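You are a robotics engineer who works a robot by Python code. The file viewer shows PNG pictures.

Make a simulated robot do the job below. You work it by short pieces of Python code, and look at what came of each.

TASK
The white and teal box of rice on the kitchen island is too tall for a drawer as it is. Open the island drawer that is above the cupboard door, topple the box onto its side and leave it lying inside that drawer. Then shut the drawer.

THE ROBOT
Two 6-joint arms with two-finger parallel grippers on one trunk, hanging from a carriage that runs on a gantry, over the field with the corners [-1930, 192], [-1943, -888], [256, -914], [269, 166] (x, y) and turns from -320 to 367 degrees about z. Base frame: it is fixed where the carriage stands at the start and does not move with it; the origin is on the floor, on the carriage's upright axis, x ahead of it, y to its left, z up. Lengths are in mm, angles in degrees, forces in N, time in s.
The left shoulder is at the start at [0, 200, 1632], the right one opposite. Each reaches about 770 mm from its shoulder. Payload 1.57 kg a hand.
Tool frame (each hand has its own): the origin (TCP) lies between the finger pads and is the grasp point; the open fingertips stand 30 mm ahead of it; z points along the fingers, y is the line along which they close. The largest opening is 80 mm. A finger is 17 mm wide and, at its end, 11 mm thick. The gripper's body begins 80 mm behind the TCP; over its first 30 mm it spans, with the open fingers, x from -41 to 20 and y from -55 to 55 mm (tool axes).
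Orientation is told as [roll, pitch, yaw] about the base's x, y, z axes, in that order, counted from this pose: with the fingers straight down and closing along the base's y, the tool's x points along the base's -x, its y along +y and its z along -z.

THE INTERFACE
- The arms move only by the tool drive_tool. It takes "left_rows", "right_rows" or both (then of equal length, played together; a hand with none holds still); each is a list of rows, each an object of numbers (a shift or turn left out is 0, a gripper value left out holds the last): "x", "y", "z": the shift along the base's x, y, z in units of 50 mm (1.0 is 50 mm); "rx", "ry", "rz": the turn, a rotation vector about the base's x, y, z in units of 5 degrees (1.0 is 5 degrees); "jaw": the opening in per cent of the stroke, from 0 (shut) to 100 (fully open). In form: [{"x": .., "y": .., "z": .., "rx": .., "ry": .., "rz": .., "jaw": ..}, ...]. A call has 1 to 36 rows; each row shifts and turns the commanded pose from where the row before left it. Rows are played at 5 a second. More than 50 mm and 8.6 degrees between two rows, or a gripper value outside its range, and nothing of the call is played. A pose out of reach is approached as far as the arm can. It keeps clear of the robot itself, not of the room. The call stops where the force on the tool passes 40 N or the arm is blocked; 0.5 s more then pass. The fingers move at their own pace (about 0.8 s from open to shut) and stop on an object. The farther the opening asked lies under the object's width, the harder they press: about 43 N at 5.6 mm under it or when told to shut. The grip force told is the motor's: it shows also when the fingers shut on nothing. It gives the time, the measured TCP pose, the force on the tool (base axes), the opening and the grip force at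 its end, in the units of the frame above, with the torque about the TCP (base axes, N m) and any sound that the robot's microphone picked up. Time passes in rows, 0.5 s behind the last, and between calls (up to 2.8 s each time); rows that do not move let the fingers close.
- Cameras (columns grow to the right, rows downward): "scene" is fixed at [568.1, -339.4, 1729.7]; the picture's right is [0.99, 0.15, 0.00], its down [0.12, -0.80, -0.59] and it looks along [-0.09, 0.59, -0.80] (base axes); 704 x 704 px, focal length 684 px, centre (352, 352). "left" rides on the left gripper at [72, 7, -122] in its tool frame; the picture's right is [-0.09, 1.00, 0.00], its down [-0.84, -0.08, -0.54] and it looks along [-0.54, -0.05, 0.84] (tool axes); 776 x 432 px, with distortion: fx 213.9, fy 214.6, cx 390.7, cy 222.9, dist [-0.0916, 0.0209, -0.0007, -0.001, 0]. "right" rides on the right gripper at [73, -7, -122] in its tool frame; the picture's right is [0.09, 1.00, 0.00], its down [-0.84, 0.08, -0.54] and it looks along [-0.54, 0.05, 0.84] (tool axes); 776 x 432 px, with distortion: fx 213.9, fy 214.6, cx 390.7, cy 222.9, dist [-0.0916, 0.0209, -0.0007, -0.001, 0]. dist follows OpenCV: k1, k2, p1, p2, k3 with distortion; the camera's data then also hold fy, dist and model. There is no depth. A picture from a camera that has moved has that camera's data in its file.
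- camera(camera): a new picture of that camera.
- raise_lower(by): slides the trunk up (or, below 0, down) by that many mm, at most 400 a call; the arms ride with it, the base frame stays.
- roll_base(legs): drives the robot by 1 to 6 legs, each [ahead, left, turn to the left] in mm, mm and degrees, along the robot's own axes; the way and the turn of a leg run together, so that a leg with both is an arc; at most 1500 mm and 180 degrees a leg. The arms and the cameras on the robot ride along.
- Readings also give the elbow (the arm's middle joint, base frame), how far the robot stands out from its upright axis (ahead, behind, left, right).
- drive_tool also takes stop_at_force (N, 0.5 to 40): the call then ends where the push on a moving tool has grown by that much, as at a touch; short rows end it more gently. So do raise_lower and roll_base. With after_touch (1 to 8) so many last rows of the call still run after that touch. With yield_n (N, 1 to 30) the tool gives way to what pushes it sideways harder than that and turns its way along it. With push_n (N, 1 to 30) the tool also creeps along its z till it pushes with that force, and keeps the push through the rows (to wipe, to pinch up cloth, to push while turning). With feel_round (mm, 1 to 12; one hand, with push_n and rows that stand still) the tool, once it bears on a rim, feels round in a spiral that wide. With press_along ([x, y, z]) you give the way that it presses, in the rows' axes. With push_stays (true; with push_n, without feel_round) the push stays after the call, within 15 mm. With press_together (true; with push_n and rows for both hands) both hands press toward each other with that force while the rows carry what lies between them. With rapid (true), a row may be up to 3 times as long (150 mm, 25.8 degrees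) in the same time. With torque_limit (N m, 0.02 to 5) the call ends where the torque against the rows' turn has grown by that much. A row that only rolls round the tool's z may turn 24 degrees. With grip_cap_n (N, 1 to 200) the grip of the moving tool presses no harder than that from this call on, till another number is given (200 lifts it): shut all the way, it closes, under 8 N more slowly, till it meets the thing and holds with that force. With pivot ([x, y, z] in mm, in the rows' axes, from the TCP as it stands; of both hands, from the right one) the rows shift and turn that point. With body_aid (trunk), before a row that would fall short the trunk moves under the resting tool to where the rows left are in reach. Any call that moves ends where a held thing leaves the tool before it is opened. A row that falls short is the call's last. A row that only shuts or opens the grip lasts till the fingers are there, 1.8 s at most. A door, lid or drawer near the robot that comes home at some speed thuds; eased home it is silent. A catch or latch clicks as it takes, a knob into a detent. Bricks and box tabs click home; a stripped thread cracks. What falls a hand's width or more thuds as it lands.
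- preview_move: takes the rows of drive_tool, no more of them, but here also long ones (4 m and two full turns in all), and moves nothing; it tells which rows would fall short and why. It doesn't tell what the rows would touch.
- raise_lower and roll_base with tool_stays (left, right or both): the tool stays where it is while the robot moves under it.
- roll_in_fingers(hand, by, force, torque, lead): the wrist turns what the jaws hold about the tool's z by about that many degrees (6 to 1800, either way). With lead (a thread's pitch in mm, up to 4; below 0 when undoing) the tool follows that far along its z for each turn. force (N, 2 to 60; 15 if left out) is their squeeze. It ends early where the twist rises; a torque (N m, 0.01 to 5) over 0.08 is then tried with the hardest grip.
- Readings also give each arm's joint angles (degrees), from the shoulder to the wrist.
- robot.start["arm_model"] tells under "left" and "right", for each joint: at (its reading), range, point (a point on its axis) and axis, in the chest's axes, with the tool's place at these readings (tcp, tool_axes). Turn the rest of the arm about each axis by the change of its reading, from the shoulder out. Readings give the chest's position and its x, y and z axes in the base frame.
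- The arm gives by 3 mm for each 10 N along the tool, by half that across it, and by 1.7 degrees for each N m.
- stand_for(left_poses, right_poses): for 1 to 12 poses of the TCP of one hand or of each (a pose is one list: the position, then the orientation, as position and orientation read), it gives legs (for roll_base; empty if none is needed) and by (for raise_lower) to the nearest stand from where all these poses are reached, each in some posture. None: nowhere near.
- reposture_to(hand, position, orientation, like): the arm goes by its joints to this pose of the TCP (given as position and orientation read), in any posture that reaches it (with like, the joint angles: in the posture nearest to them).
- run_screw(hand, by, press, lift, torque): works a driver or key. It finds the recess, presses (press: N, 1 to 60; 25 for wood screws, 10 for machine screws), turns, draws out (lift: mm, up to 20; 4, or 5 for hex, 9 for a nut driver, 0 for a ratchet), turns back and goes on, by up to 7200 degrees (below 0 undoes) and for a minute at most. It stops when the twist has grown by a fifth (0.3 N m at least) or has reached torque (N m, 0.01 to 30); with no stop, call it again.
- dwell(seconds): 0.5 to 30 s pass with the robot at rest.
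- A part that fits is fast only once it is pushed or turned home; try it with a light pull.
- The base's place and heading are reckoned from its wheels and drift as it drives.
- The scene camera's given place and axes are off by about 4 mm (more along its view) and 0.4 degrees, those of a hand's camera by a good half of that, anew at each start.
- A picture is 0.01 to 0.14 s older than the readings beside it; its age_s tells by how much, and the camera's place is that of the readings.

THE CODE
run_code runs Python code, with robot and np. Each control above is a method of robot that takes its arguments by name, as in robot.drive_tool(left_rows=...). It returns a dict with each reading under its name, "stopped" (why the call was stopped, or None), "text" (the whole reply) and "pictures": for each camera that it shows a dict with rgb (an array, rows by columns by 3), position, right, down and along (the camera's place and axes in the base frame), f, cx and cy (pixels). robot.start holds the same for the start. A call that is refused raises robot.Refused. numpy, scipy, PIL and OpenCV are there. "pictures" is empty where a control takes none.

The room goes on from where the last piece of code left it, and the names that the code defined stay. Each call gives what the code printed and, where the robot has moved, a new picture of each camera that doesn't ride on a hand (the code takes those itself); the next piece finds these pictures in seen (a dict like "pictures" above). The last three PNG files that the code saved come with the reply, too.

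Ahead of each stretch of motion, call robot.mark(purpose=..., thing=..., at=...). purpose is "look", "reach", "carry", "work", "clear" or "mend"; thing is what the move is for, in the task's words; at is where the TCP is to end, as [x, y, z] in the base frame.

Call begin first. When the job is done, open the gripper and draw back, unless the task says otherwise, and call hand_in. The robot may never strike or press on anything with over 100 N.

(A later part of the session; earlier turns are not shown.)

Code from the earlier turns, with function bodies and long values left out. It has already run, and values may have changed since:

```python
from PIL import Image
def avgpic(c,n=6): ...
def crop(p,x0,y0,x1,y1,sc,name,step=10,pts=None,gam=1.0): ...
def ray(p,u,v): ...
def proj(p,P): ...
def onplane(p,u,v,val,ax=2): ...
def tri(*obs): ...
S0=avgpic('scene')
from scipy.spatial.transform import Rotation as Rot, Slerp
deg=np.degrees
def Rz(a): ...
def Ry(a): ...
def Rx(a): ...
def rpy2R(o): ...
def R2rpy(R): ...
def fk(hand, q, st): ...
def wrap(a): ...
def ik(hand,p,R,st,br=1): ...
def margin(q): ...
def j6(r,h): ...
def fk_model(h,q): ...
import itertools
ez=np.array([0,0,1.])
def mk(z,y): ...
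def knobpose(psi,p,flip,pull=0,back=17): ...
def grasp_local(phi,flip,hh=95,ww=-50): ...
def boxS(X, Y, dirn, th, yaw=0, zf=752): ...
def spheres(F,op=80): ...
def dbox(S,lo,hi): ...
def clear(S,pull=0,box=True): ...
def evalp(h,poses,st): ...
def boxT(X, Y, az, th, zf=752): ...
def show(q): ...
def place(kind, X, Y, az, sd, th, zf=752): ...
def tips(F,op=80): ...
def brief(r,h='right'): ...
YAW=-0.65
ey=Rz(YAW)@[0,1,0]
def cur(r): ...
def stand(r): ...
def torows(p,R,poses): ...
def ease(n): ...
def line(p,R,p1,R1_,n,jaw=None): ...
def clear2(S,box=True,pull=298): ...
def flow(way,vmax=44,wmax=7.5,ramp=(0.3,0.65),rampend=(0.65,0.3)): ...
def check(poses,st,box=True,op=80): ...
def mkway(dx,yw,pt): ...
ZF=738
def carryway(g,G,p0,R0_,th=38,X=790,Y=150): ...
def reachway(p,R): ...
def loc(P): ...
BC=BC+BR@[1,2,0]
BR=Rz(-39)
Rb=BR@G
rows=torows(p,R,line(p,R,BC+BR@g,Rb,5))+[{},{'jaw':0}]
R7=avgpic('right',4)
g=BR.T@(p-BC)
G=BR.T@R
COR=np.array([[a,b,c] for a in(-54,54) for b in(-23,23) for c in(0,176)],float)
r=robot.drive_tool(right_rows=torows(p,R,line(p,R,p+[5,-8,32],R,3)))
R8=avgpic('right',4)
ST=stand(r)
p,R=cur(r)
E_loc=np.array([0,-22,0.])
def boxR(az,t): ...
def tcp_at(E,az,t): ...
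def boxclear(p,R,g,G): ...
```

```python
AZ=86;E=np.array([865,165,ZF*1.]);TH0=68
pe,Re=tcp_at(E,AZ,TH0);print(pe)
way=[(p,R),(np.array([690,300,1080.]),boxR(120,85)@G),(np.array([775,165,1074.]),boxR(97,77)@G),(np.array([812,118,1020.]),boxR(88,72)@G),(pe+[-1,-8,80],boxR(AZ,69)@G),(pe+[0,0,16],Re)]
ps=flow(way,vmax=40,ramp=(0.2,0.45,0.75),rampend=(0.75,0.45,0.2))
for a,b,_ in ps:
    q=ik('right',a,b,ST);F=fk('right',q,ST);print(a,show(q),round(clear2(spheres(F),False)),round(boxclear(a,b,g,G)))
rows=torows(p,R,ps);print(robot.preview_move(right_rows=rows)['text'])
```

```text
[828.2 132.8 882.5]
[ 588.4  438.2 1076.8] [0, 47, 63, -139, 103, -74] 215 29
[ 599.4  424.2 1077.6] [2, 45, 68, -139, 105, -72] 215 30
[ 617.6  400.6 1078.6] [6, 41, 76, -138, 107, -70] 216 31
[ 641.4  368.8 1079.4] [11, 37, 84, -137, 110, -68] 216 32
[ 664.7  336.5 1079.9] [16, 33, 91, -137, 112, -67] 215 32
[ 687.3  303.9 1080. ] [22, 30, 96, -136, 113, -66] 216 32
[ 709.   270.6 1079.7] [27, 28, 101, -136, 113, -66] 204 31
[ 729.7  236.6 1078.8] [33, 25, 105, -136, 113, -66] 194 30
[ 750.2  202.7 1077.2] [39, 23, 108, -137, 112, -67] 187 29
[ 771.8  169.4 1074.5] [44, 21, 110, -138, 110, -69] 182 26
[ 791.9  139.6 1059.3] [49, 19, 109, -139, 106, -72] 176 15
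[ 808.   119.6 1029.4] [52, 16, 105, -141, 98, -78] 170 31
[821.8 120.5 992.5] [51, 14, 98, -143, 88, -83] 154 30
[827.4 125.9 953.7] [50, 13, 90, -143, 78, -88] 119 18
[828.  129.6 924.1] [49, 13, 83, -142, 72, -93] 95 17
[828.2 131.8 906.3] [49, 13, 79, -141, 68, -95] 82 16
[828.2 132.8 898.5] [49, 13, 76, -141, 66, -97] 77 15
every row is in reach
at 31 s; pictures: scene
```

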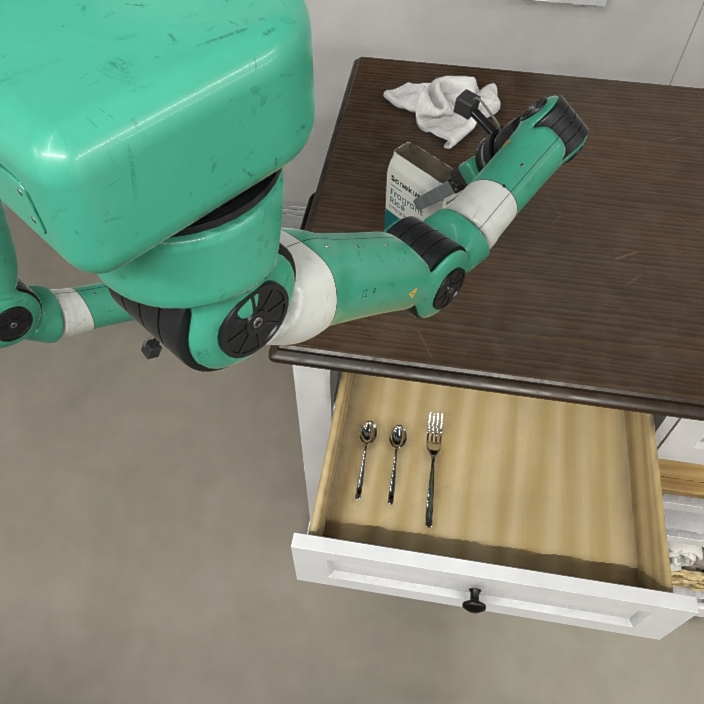

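```python
way=[(p,R),(np.array([692,300,1079.]),boxR(119,84)@G),(np.array([786,142,1073.]),boxR(94,76)@G),(np.array([812,110,1020.]),boxR(88,72)@G),(pe+[-2,-11,80],boxR(AZ,69)@G),(pe+[0,-2,20],Re)]
ps=flow(way,vmax=40,ramp=(0.2,0.45,0.75),rampend=(0.75,0.45,0.2))
cl=[round(boxclear(a,b,g,G)) for a,b,_ in ps];print(cl,max(ik('right',a,b,ST)[4] for a,b,_ in ps))
rows=torows(p,R,ps);t=robot.preview_move(right_rows=rows)['text'];print(t)
assert 'every row' in t and min(cl)>=16
robot.mark(purpose='carry',thing='white and teal box of rice',at=pe.round().tolist())
r=robot.drive_tool(right_rows=rows);brief(r)
R9=avgpic('right',3);crop(R9,0,0,776,432,2,'a.png',step=40,gam=0.7)
if r['stopped'] is None and r['right_contact_force'][2]<-3:
    r=robot.drive_tool(right_rows=[{'z':-0.08}]*9,stop_at_force=2.5);brief(r)
    R10=avgpic('right',3);crop(R10,0,0,776,432,2,'b.png',step=40,gam=0.7)
```

```text
[29, 30, 30, 31, 31, 31, 30, 30, 29, 28, 26, 27, 40, 30, 19, 17, 16, 16] 112.55703704148377
every row is in reach
  stopped None
  clock 35.6
  right_position [827.8, 131.7, 903.0]
  right_orientation [27.2, 37.2, -77.4]
  right_contact_force [0.2, 0.1, -6.4]
  right_wrist_torque [-0.16, 0.14, 0.01]
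  right_width 47.1
  right_grasp_force 26.2
  right_joint angles [49.5, 12.8, 0.0, 77.7, -140.2, 68.0, -96.3]
  left_position [228.4, 380.7, 749.7]
  robot x, y, heading [256.6, 77.3, 54.4]
  chest position [256.3, 77.3, 1381.8]
  >> ["right joints allow a turn about the tool's z of: [270.0, -70.0]"]
  stopped stopped in row 8 (right hand): the force on the tool changed by as much as was asked; the commanded pose now lies on the row's line, as far along as the tool got
  clock 37.7
  right_position [828.0, 131.6, 878.6]
  right_orientation [27.9, 37.2, -76.9]
  right_contact_force [0.6, 0.7, -2.5]
  right_wrist_torque [-0.17, 0.16, 0.01]
  right_width 47.1
  right_grasp_force 26.5
  right_joint angles [49.4, 13.5, 0.0, 70.7, -138.1, 62.8, -101.1]
  left_position [229.0, 380.4, 748.3]
  robot x, y, heading [256.6, 77.3, 54.4]
  chest position [256.4, 77.4, 1381.8]
  >> ["right joints allow a turn about the tool's z of: [270.0, -70.0]", "stopped in row 8 (right hand): the force on the tool changed by as much as was asked; the commanded pose now lies on the row's line, as far along as the tool got"]
at 38 s; pictures: scene, a.png, b.png
```

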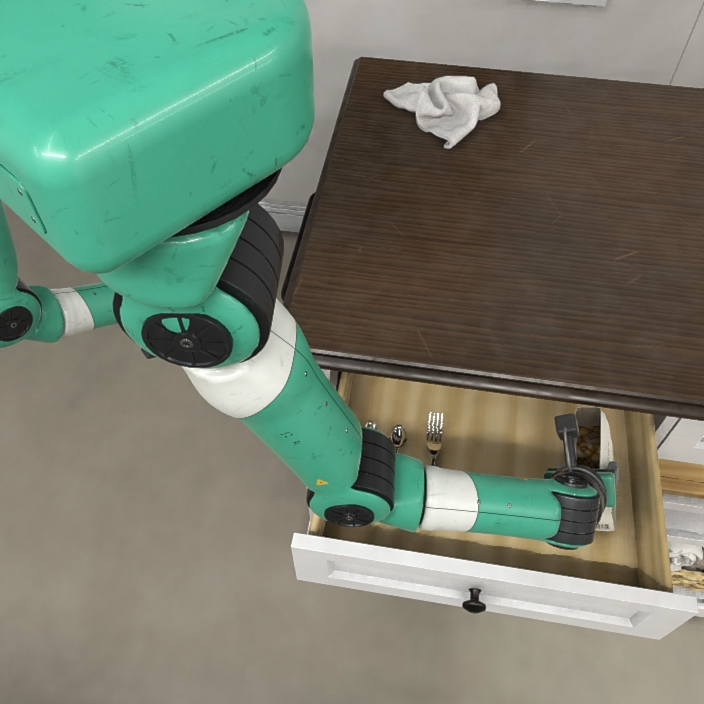

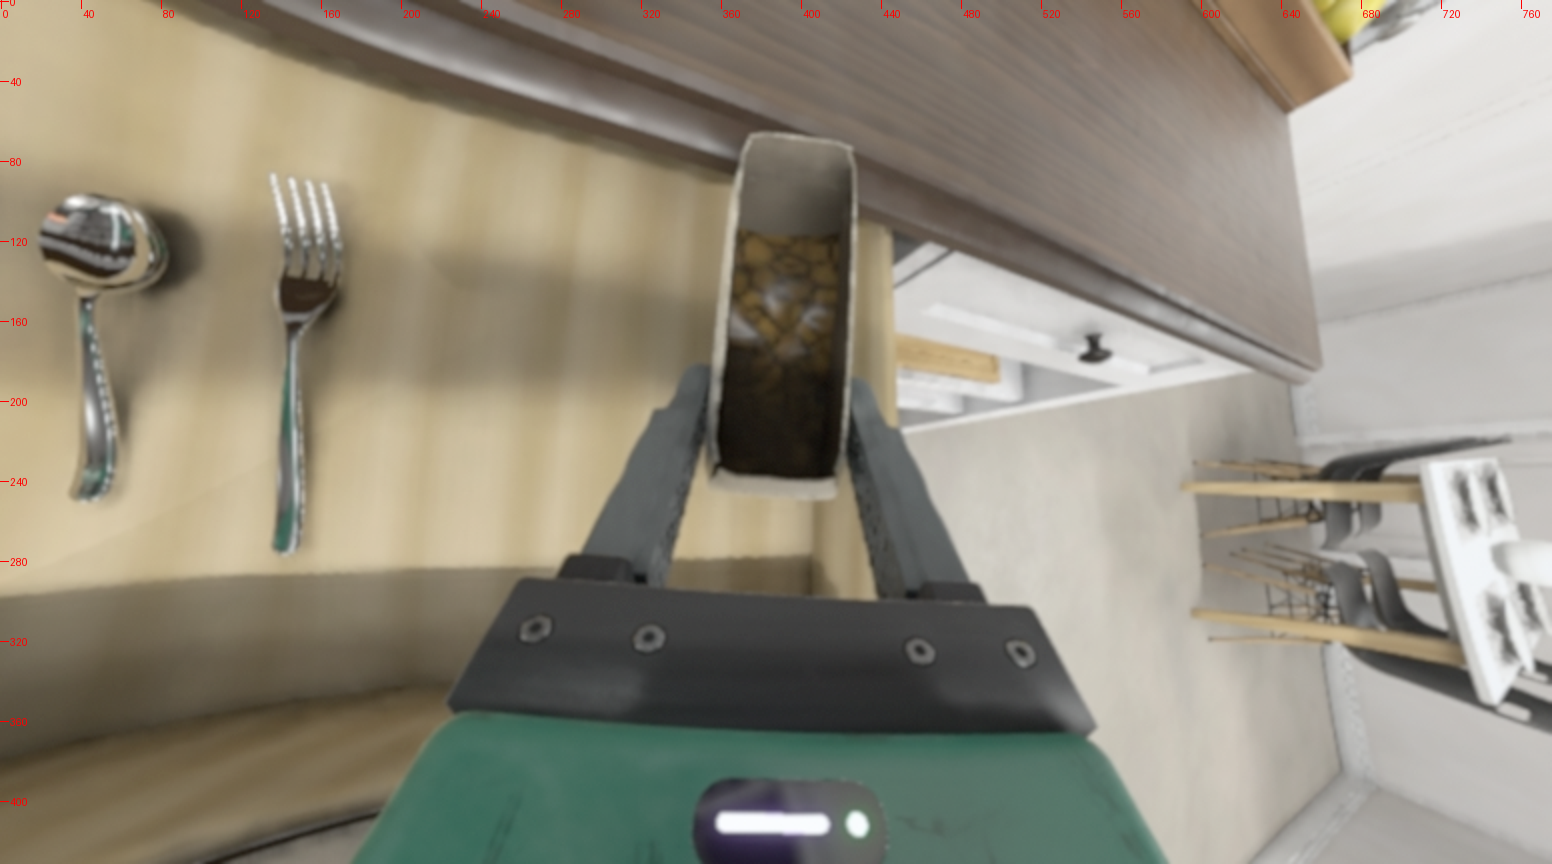

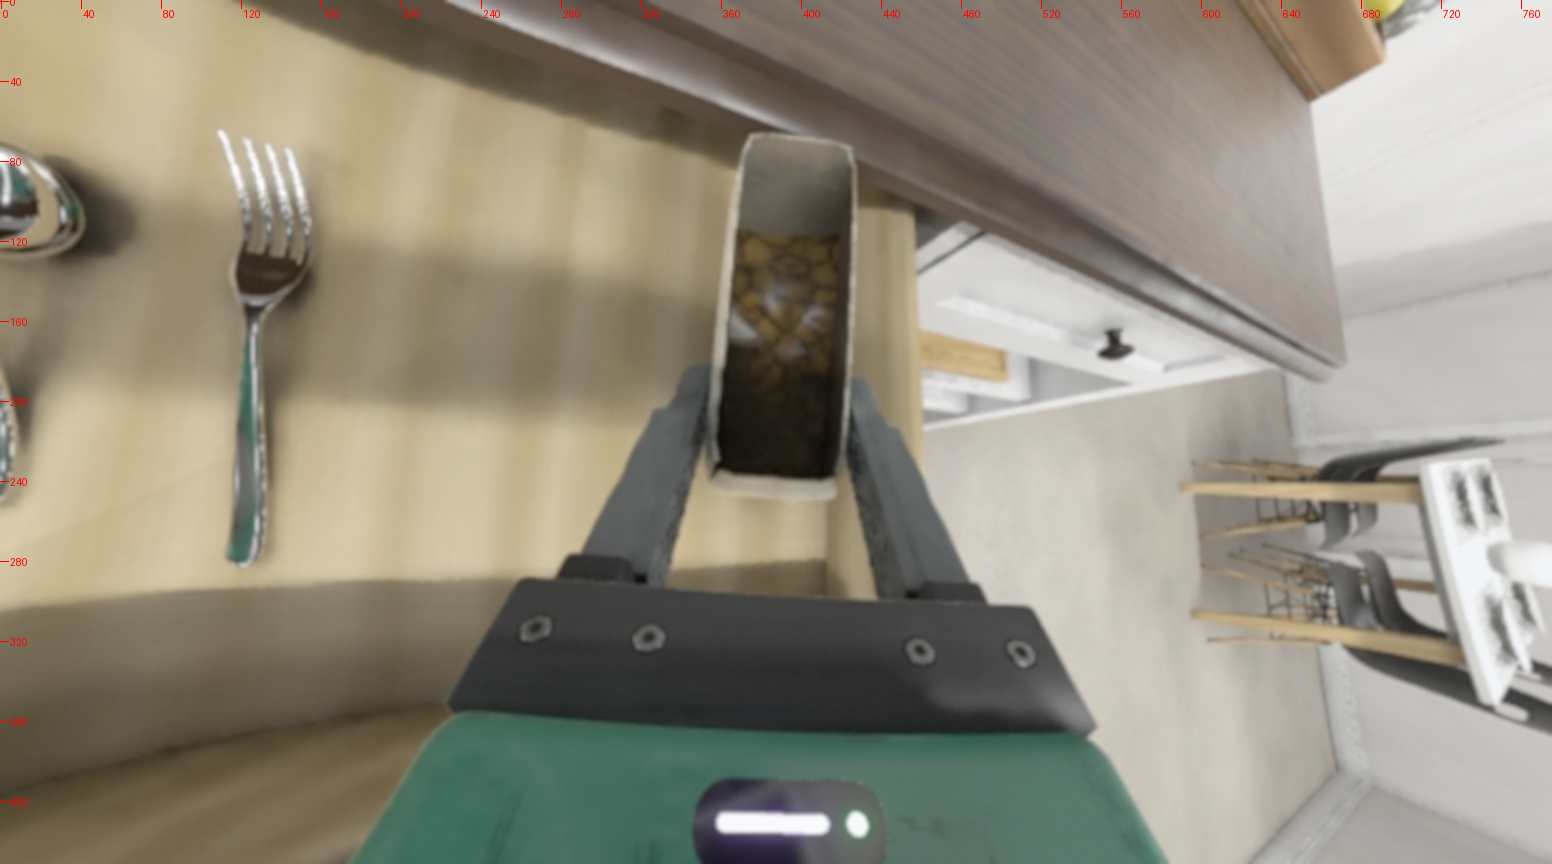

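```python
p,R=cur(r);B=R@G.T;E=p+B@(E_loc-g);print(E,B.round(3).tolist());ZF=736
th_now=deg(np.arcsin(B[2,2]));AL=48
ax=B[:,0].copy();ax[2]=0;ax/=np.linalg.norm(ax)
ps=[]
for t in ease(5):
    Q=Rot.from_rotvec(ax*(th_now-AL)*t,degrees=True).as_matrix();ps.append([E+Q@(p-E),Q@R,None])
p1,R1_=ps[-1][:2];u=np.cross(ax,ez);print(th_now,u,(R1_@G.T)[:,2])
ps.append([p1,R1_,100])
tip=p1+R1_@[0,-40,30];d=(tip-E)@u;h=tip[2]-ZF
pend=p1+u*(190-d)+ez*(24-h);pmid=p1+u*(168-d)+ez*(30-h)
ps+=flow([(p1,R1_),(pmid,R1_),(pend,R1_)],vmax=15)
check(ps,ST,False)
rows=torows(p,R,ps);rows[5]={'jaw':100}
t=robot.preview_move(right_rows=rows)['text'];print(t);assert 'every row' in t and u[0]<-.9
robot.mark(purpose='work',thing='white and teal box of rice',at=pend.round().tolist())
r=robot.drive_tool(right_rows=rows);brief(r)
R11=avgpic('right',3);crop(R11,0,0,776,432,2,'a.png',step=40,gam=0.8)
```

```text
[865.  165.5 734.6] [[-0.079, 0.924, -0.375], [-0.997, -0.077, 0.019], [-0.012, 0.375, 0.927]]
67.9539728767508 [-1.   0.1  0. ] [-0.7  0.   0.7]
[822.8 132.  877.3] [49, 12, 72, -138, 61, -103] 60 51
[810.7 133.  873.3] [48, 7, 76, -136, 56, -107] 56 63
[796.7 134.1 867.3] [47, 2, 78, -133, 49, -113] 52 77
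[785.6 135.  861.2] [46, -1, 78, -129, 43, -120] 51 71
[781.  135.3 858.3] [45, -2, 77, -127, 40, -124] 48 67
[781.  135.3 858.3] [45, -2, 77, -127, 40, -124] 48 67
[778.2 135.5 855.2] [45, -3, 77, -126, 39, -125] 46 64
[771.8 136.  848.8] [45, -3, 76, -124, 38, -127] 42 58
[761.3 136.9 839.5] [44, -4, 75, -122, 36, -130] 36 48
[750.2 137.8 831.1] [43, -5, 73, -119, 34, -133] 31 40
[738.4 138.7 823.5] [43, -7, 73, -117, 33, -135] 26 32
[726.1 139.7 816.9] [41, -8, 72, -114, 31, -138] 21 26
[713.3 140.7 811.2] [40, -10, 72, -111, 29, -140] 17 20
[700.1 141.7 806.7] [39, -11, 72, -109, 27, -142] 15 16
[691.3 142.4 804.5] [38, -12, 72, -107, 26, -143] 14 13
[687.2 142.7 803.6] [37, -13, 72, -106, 26, -144] 13 13
every row is in reach
  stopped None
  clock 41.8
  right_position [688.1, 142.6, 804.3]
  right_orientation [49.7, 29.2, -65.0]
  right_contact_force [0.0, 0.0, -0.4]
  right_wrist_torque [-0.02, -0.01, 0.01]
  right_width 80.2
  right_grasp_force 0.1
  right_joint angles [37.0, -13.2, 0.0, 72.8, -106.8, 25.6, -143.4]
  left_position [229.3, 380.2, 748.3]
  robot x, y, heading [256.6, 77.3, 54.4]
  chest position [256.6, 77.4, 1381.8]
  >> ["right joints allow a turn about the tool's z of: [310.0, -30.0]"]
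at 42 s; pictures: scene, a.png
```

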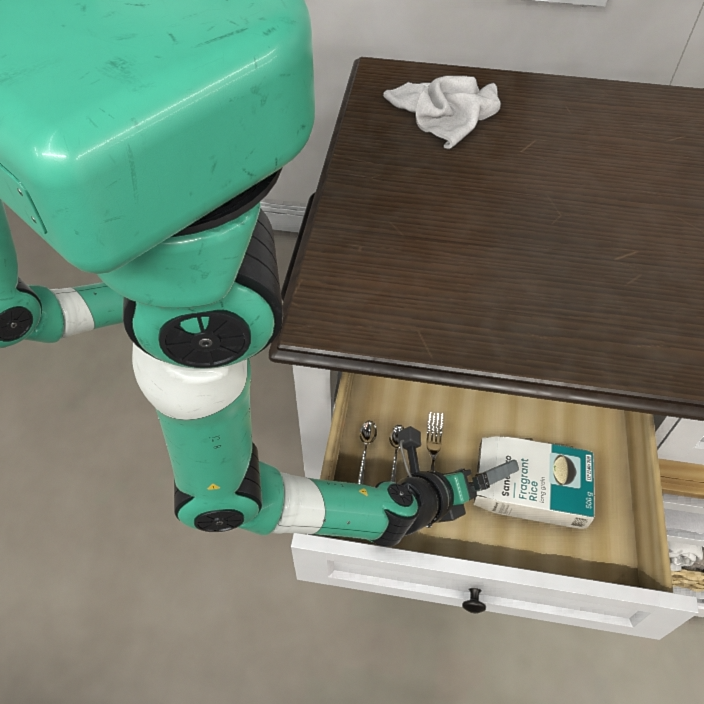

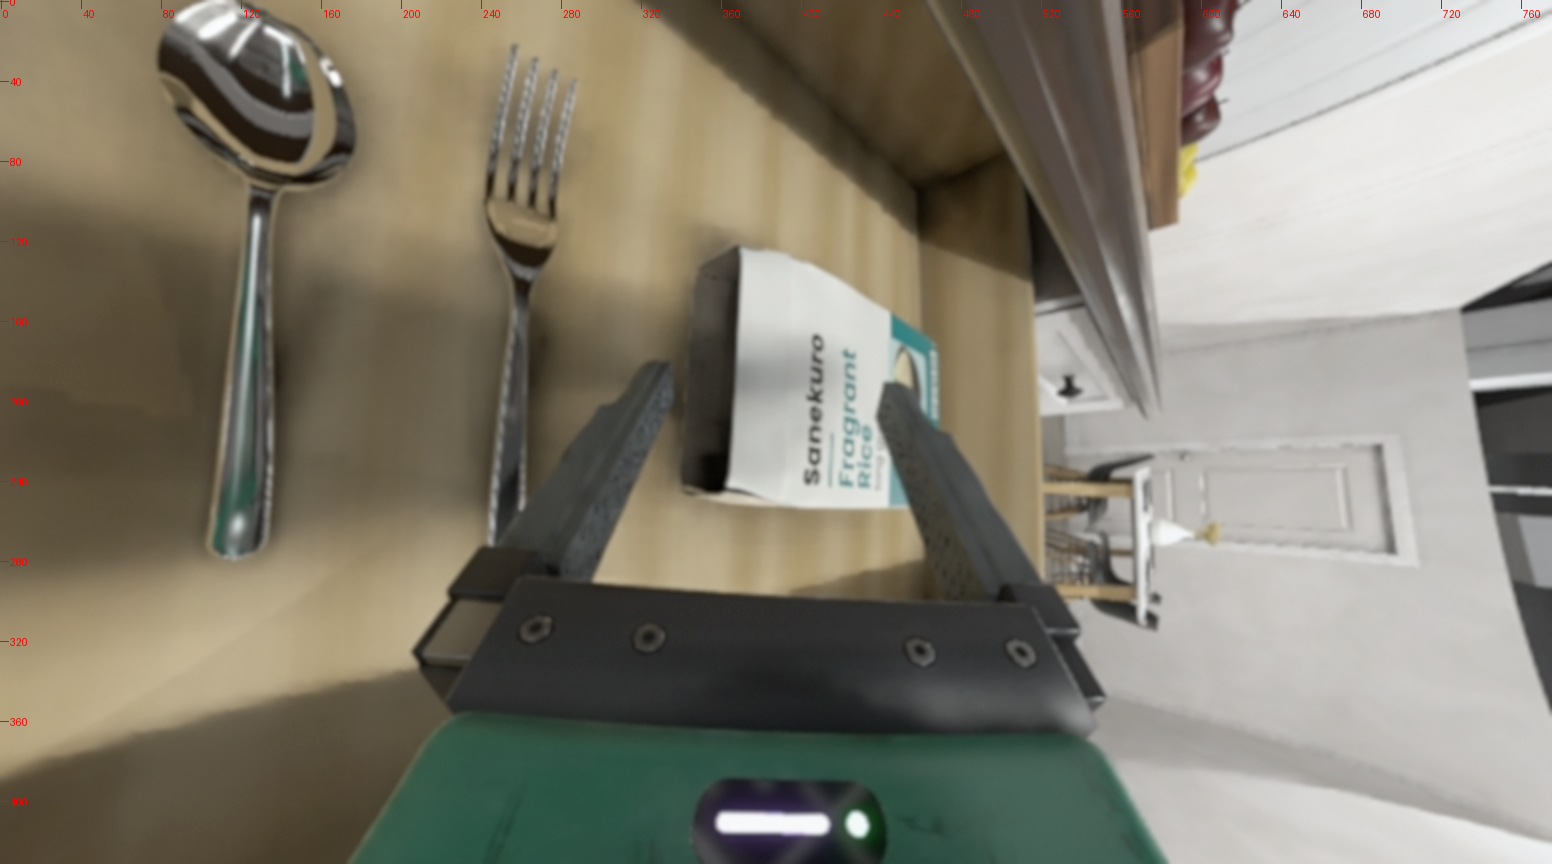

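```python
p,R=cur(r)
Rp=mk([0.38,0.73,-0.57],[0.88,-0.2,0.35]);sl=Slerp([0,1],Rot.from_matrix([R,Rp]))
way=[(p,R),(np.array([684,122,848.]),R),(np.array([702,40,918.]),sl(.3).as_matrix()),(np.array([724,-55,916.]),sl(.7).as_matrix()),(np.array([735,-88,868.]),Rp),(np.array([737,-82,825.]),Rp)]
ps=flow(way,vmax=40);ps[2][2]=0
check(ps[:5],ST,False);check(ps[5:],ST,False,op=20)
print('push');check([(ps[-1][0]+d*ey,Rp) for d in(20,100,200,320)],ST,False,op=0)
F=fk('right',ik('right',ps[-1][0]+325*ey,Rp,ST),ST);print('at shut',clear(spheres(F),0,False))
rows=torows(p,R,ps);t=robot.preview_move(right_rows=rows+[{'y':6.5,'x':.07}])['text'];print(t)
```

```text
[686.6 138.9 814.6] [38, -15, 77, -112, 28, -138] 19 24
[684.4 129.  836.4] [42, -18, 86, -119, 33, -131] 28 45
[685.3 108.4 866.9] [50, -21, 96, -125, 44, -128] 26 76
[690.6  84.5 894.4] [61, -21, 103, -127, 57, -126] 27 60
[698.4  55.  914.9] [71, -18, 107, -127, 71, -125] 44 53
[706.5  19.4 917.9] [81, -13, 104, -126, 82, -127] 51 43
[714.5 -16.7 917.4] [88, -7, 98, -125, 90, -128] 69 21
[723.3 -52.5 916.1] [94, 0, 91, -125, 96, -128] 94 18
[731.3 -79.2 894.3] [96, 7, 75, -127, 97, -132] 102 14
[735.7 -87.9 859.4] [97, 13, 58, -127, 91, -140] 95 21
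[736.9 -85.3 835.6] [96, 17, 45, -127, 85, -146] 88 18
[737. -82. 825.] [96, 19, 39, -126, 82, -150] 84 15
push
[737.2 -62.  825. ] [93, 15, 46, -125, 82, -146] 64 -3
[738.1  18.  825. ] [79, 5, 60, -121, 74, -135] -16 -10
[739.3 118.  825. ] [56, 0, 66, -117, 56, -123] 1 62
[740.6 238.  825. ] [29, 6, 59, -115, 33, -109] 42 23
at shut 36.5470183064175
every row is in reach
at 42 s; pictures: scene
```

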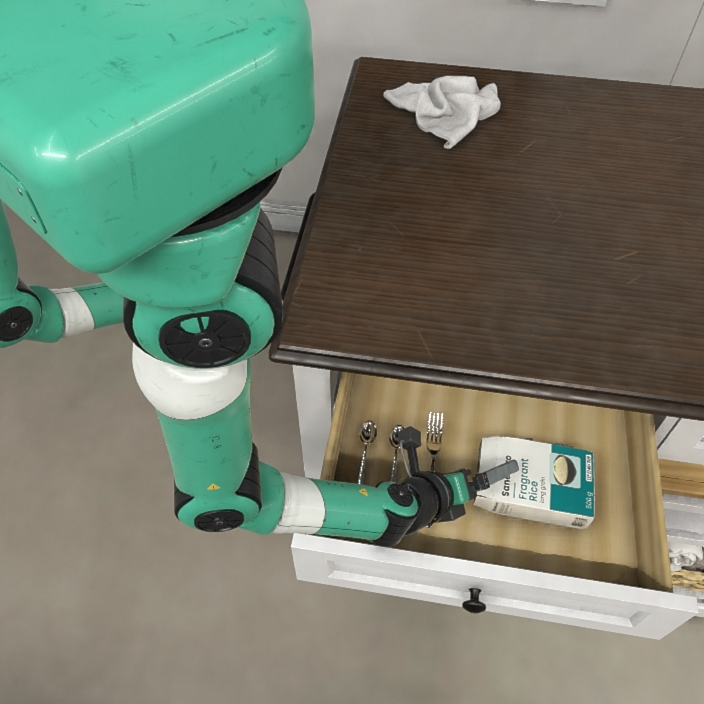

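```python
way=[(p,R),(np.array([683,122,848.]),R),(np.array([702,40,924.]),sl(.3).as_matrix()),(np.array([724,-57,921.]),sl(.7).as_matrix()),(np.array([735,-88,872.]),Rp),(np.array([737,-82,825.]),Rp)]
ps=flow(way,vmax=40);ps[2][2]=0
robot.mark(purpose='reach',thing='front of the drawer above the cupboard door',at=[737,-82,825])
r=robot.drive_tool(right_rows=torows(p,R,ps));brief(r)
R12=avgpic('right',3);crop(R12,0,0,776,432,2,'a.png',step=40,gam=0.8)
S12=avgpic('scene',3);crop(S12,310,380,704,640,3,'b.png',step=20)
```

```text
stopped None
  clock 45.2
  right_position [736.9, -81.7, 825.7]
  right_orientation [32.4, 47.5, -77.1]
  right_contact_force [0.3, 0.5, -0.2]
  right_wrist_torque [-0.01, 0.02, 0.0]
  right_width 0.2
  right_grasp_force 24.6
  right_joint angles [96.1, 17.9, 0.0, 41.1, -126.5, 82.8, -149.2]
  left_position [229.3, 380.1, 748.3]
  robot x, y, heading [256.6, 77.3, 54.4]
  chest position [256.6, 77.4, 1381.8]
  >> ["right joints allow a turn about the tool's z of: [320.0, -20.0]"]
at 45 s; pictures: scene, a.png, b.png
```

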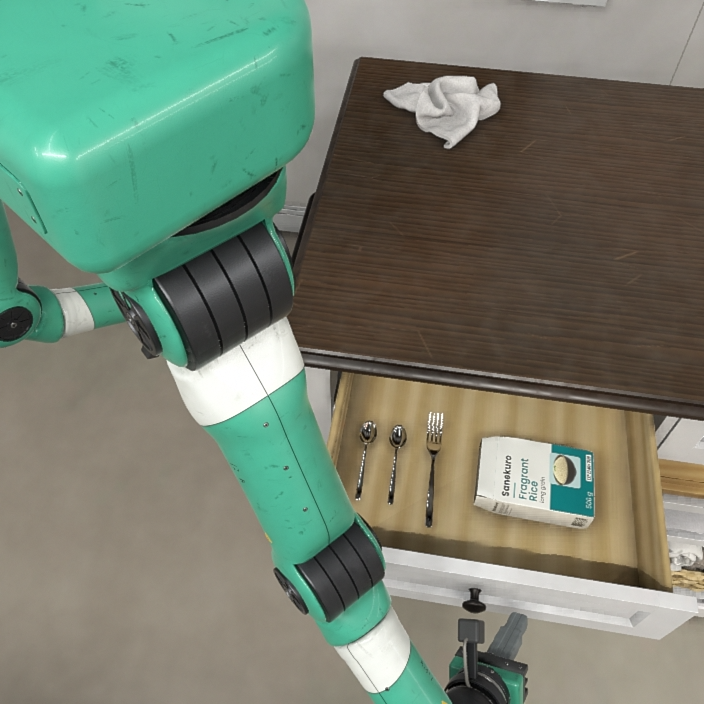

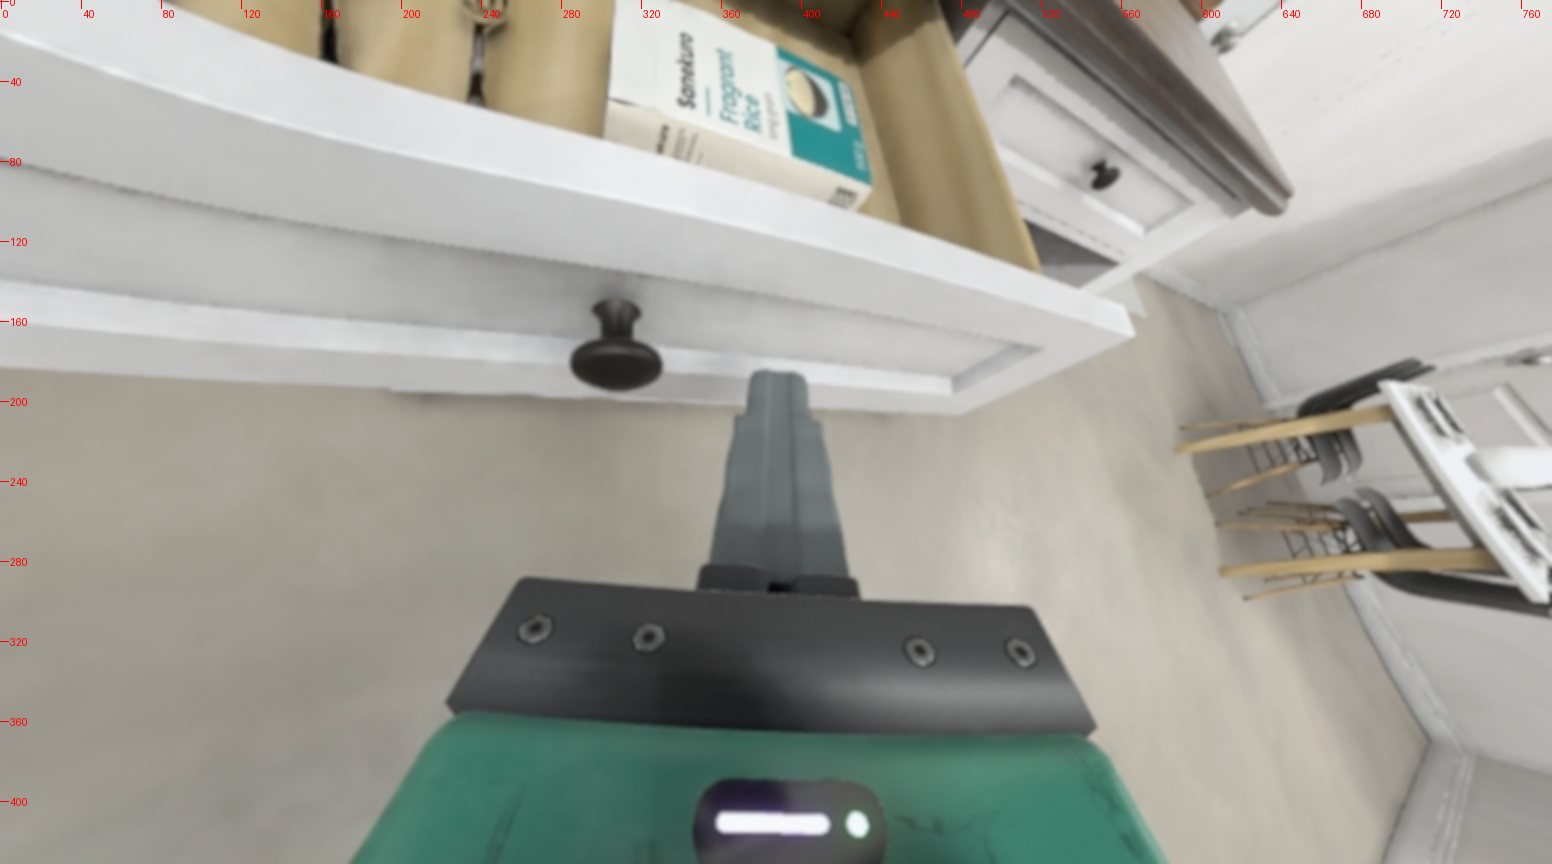

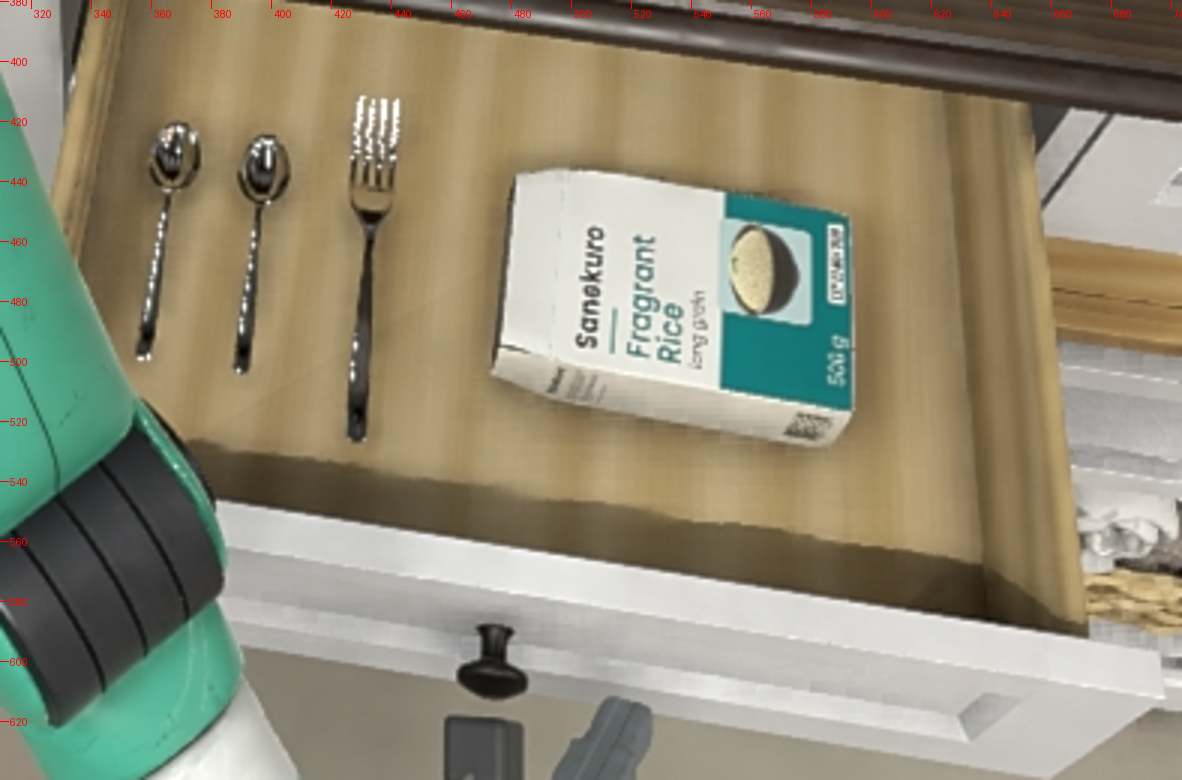

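```python
p,R=cur(r)
robot.mark(purpose='work',thing='drawer above the cupboard door',at=(p+320*ey).round().tolist())
steps=[5,9,10,14,20,26,30,30,30,30,28,24,18,13,8];print(sum(steps))
def along(ds): return [dict(x=float(d*ey[0]/50),y=float(d*ey[1]/50)) for d in ds]
r=robot.drive_tool(right_rows=along(steps));brief(r)
if r['stopped'] is None:
    r=robot.drive_tool(right_rows=along([4]*10),stop_at_force=10);brief(r)
R13=avgpic('right',3);crop(R13,0,0,776,432,2,'a.png',step=40,gam=0.8)
S13=avgpic('scene',4)
a=np.vstack([S0['rgb'][360:480,310:704],S13['rgb'][360:480,310:704]]);Image.fromarray(a).resize((394*4,240*4),Image.BICUBIC).save('b.png')
```

```text
295
  stopped None
  clock 48.7
  right_position [738.0, 212.7, 824.9]
  right_orientation [32.2, 47.5, -77.4]
  right_contact_force [2.2, -4.6, -3.0]
  right_wrist_torque [-0.11, 0.01, -0.01]
  right_width 0.2
  right_grasp_force 24.1
  right_joint angles [33.5, 2.7, 0.0, 62.9, -116.1, 37.0, -111.0]
  left_position [229.5, 379.2, 749.1]
  robot x, y, heading [256.6, 77.3, 54.4]
  chest position [256.7, 76.9, 1381.8]
  >> ["right joints allow a turn about the tool's z of: [280.0, -60.0]"]
  stopped stopped in row 10 (right hand): the force on the tool changed by as much as was asked; the commanded pose now lies on the row's line, as far along as the tool got
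  clock 51.2
  right_position [739.4, 238.7, 825.0]
  right_orientation [32.2, 47.7, -77.2]
  right_contact_force [-0.8, -6.1, 1.9]
  right_wrist_torque [-0.07, -0.01, 0.01]
  right_width 0.2
  right_grasp_force 24.4
  right_joint angles [28.1, 5.4, 0.0, 59.4, -115.5, 32.4, -108.9]
  left_position [229.2, 377.8, 749.1]
  robot x, y, heading [256.6, 77.3, 54.4]
  chest position [257.6, 77.3, 1382.1]
  >> ["right joints allow a turn about the tool's z of: [280.0, -60.0]", 'heard: thud', "stopped in row 10 (right hand): the force on the tool changed by as much as was asked; the commanded pose now lies on the row's line, as far along as the tool got"]
at 51 s; pictures: scene, a.png, b.png
```

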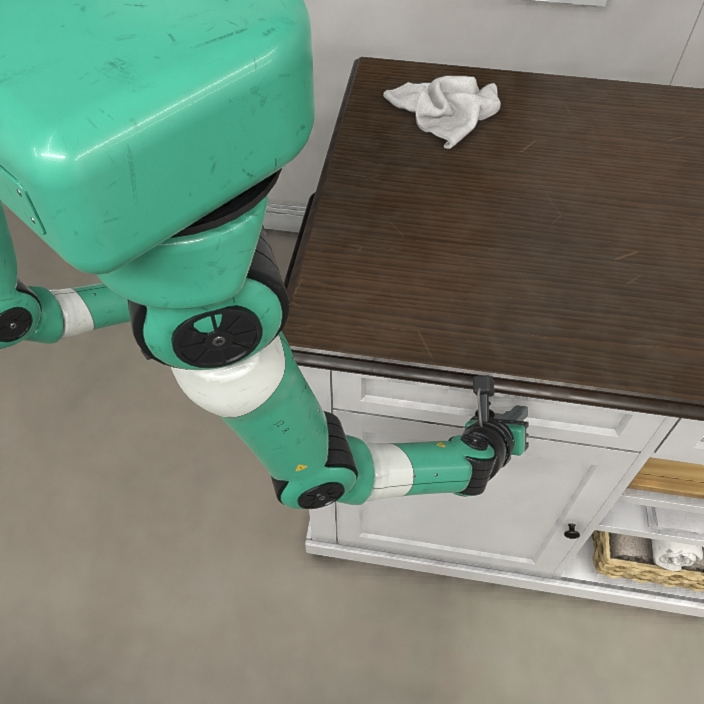

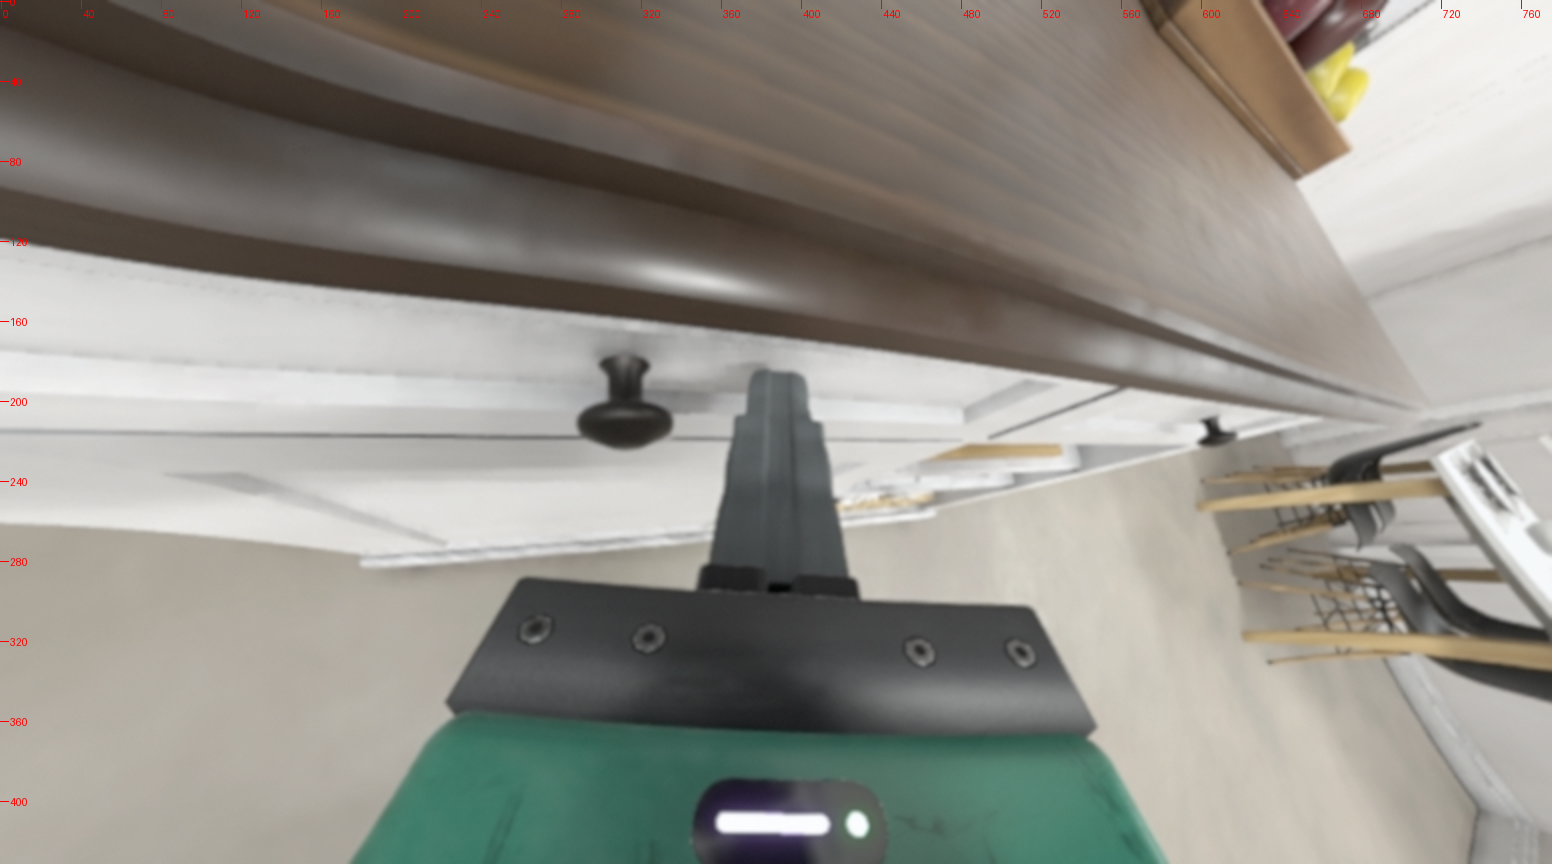

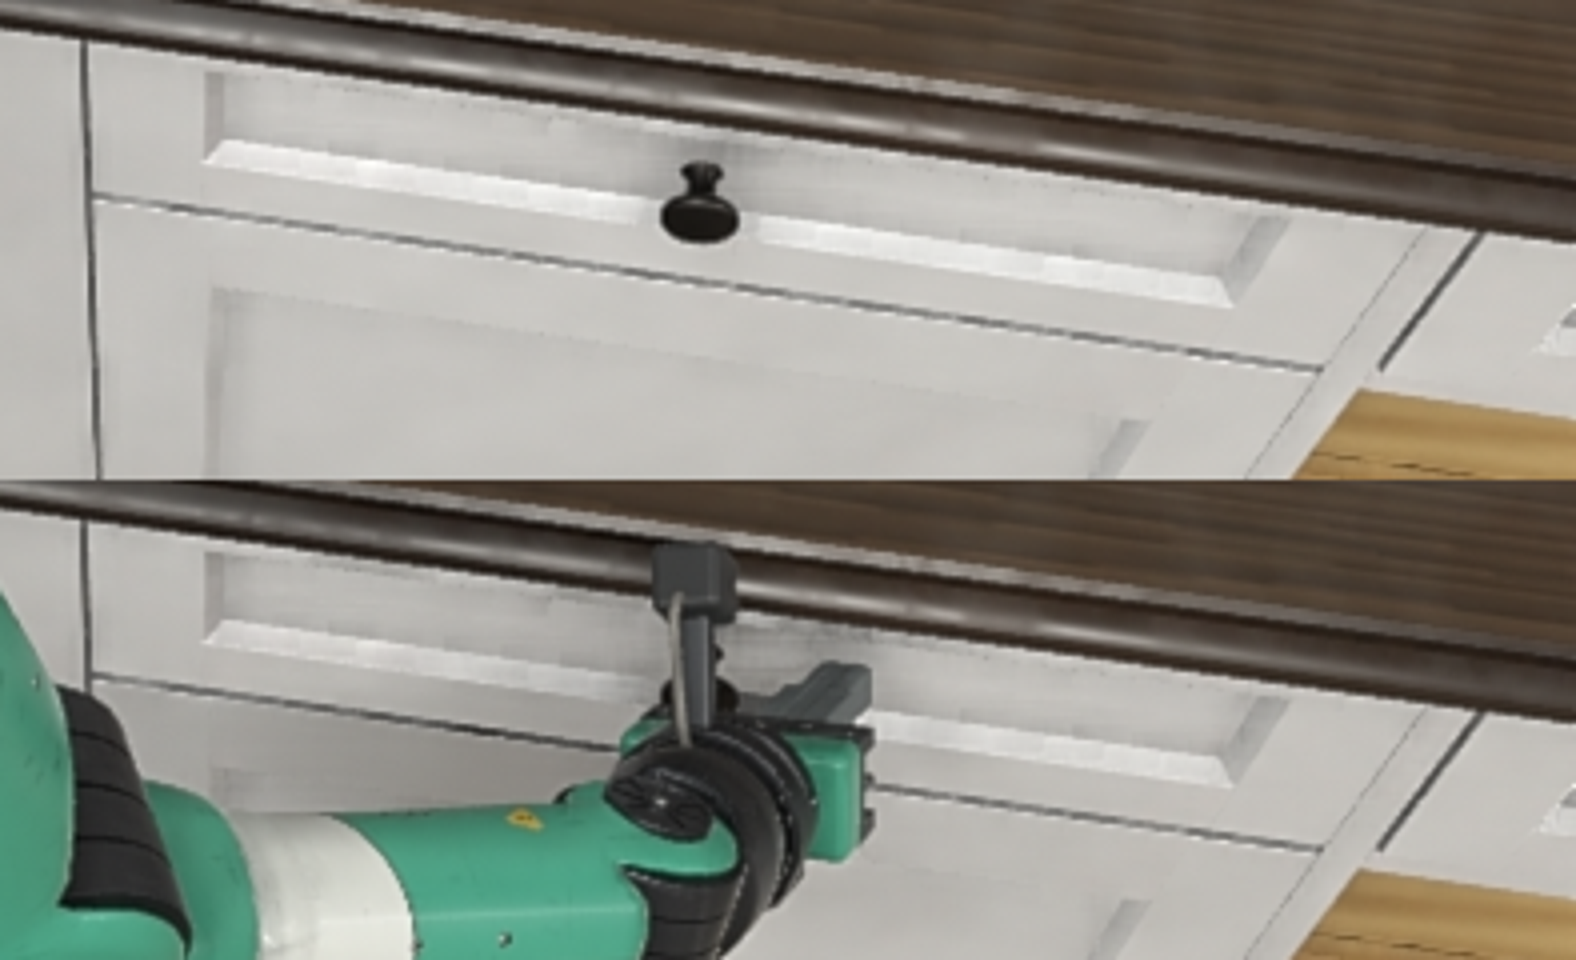

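```python
p,R=cur(r);pf=p-140*ey+[0,0,45]
ps=line(p,R,pf,R,6);ps=[list(x) for x in ps];ps[2][2]=100
robot.mark(purpose='clear',thing='drawer above the cupboard door',at=pf.round().tolist())
r=robot.drive_tool(right_rows=torows(p,R,ps));brief(r)
S14=avgpic('scene',6)
a=np.vstack([S0['rgb'][360:480,310:704],S14['rgb'][360:480,310:704]]);Image.fromarray(a).resize((394*4,240*4),Image.BICUBIC).save('b.png')
for S in(S0,S14):
    m=S['rgb'][398:425,470:500].mean(2)<90;print(np.argwhere(m).mean(0).round(2).tolist(),m.sum())
```

```text
stopped None
  clock 52.8
  right_position [737.0, 103.1, 870.9]
  right_orientation [32.3, 47.8, -77.1]
  right_contact_force [-0.1, -0.6, 0.9]
  right_wrist_torque [0.01, 0.02, 0.04]
  right_width 80.2
  right_grasp_force 0.0
  right_joint angles [60.0, -4.6, 0.0, 83.3, -123.0, 65.7, -112.9]
  left_position [228.6, 379.1, 749.5]
  robot x, y, heading [256.6, 77.3, 54.4]
  chest position [258.3, 76.7, 1381.2]
  >> ["right joints allow a turn about the tool's z of: [280.0, -60.0]"]
[13.61, 14.6] 255
[13.63, 14.56] 257
at 53 s; pictures: scene, b.png
```

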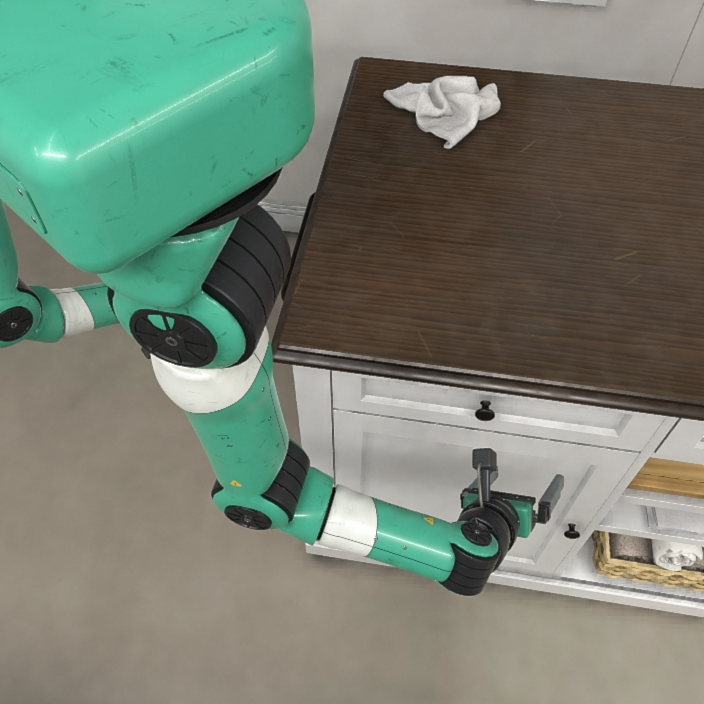

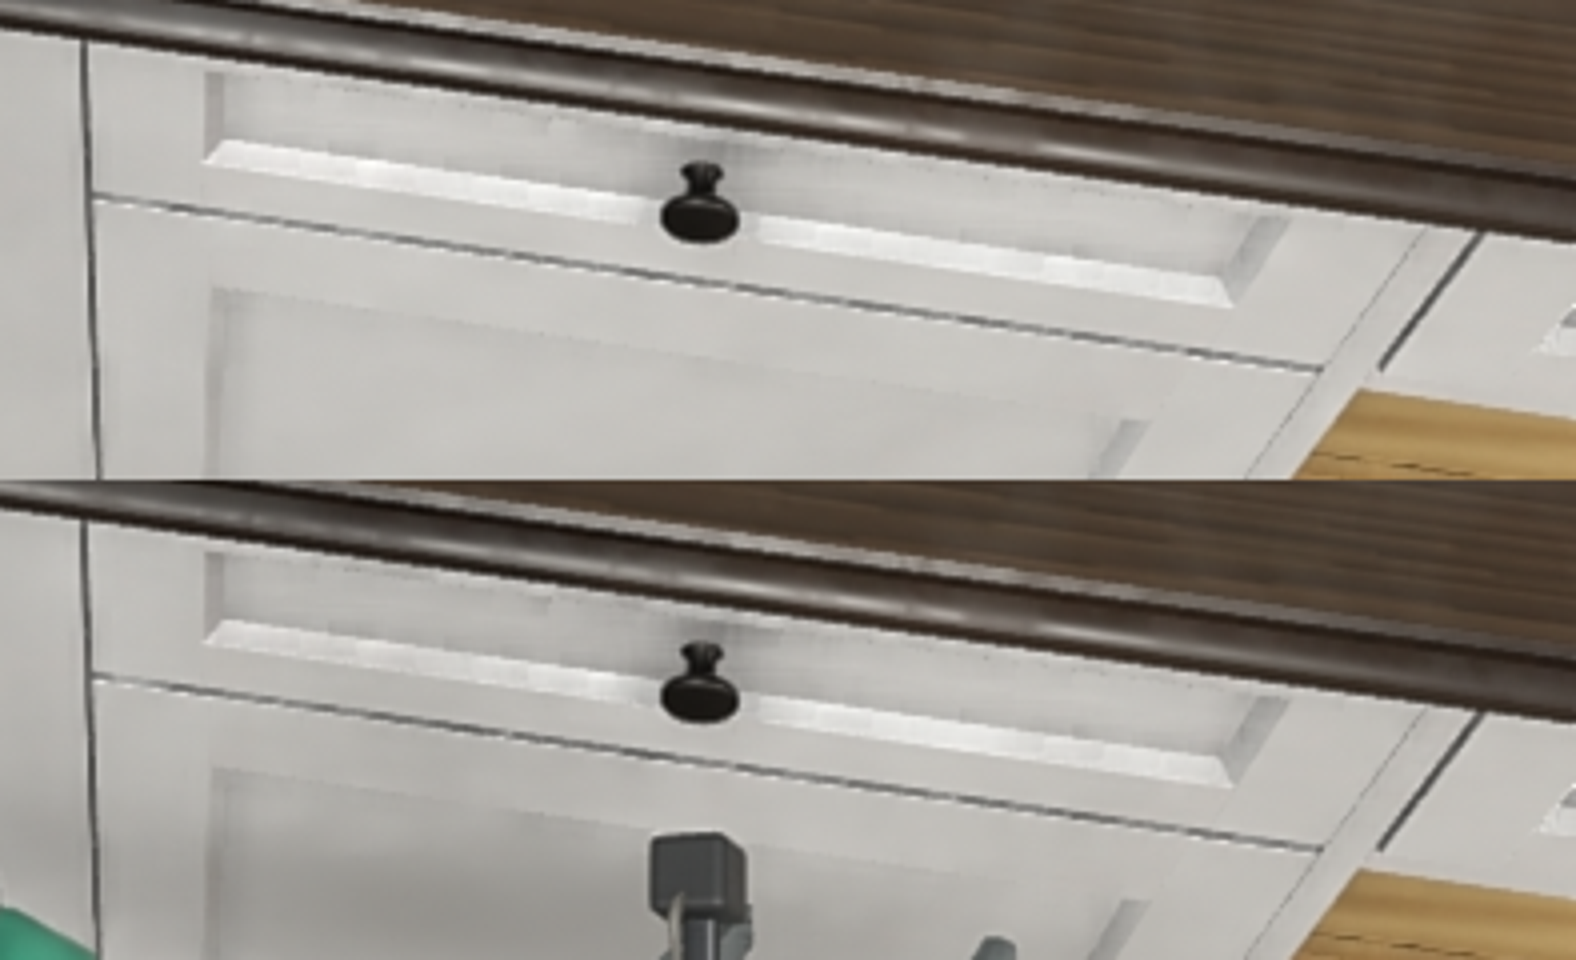

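Request:
hand_in()

```text
Handed in.
```

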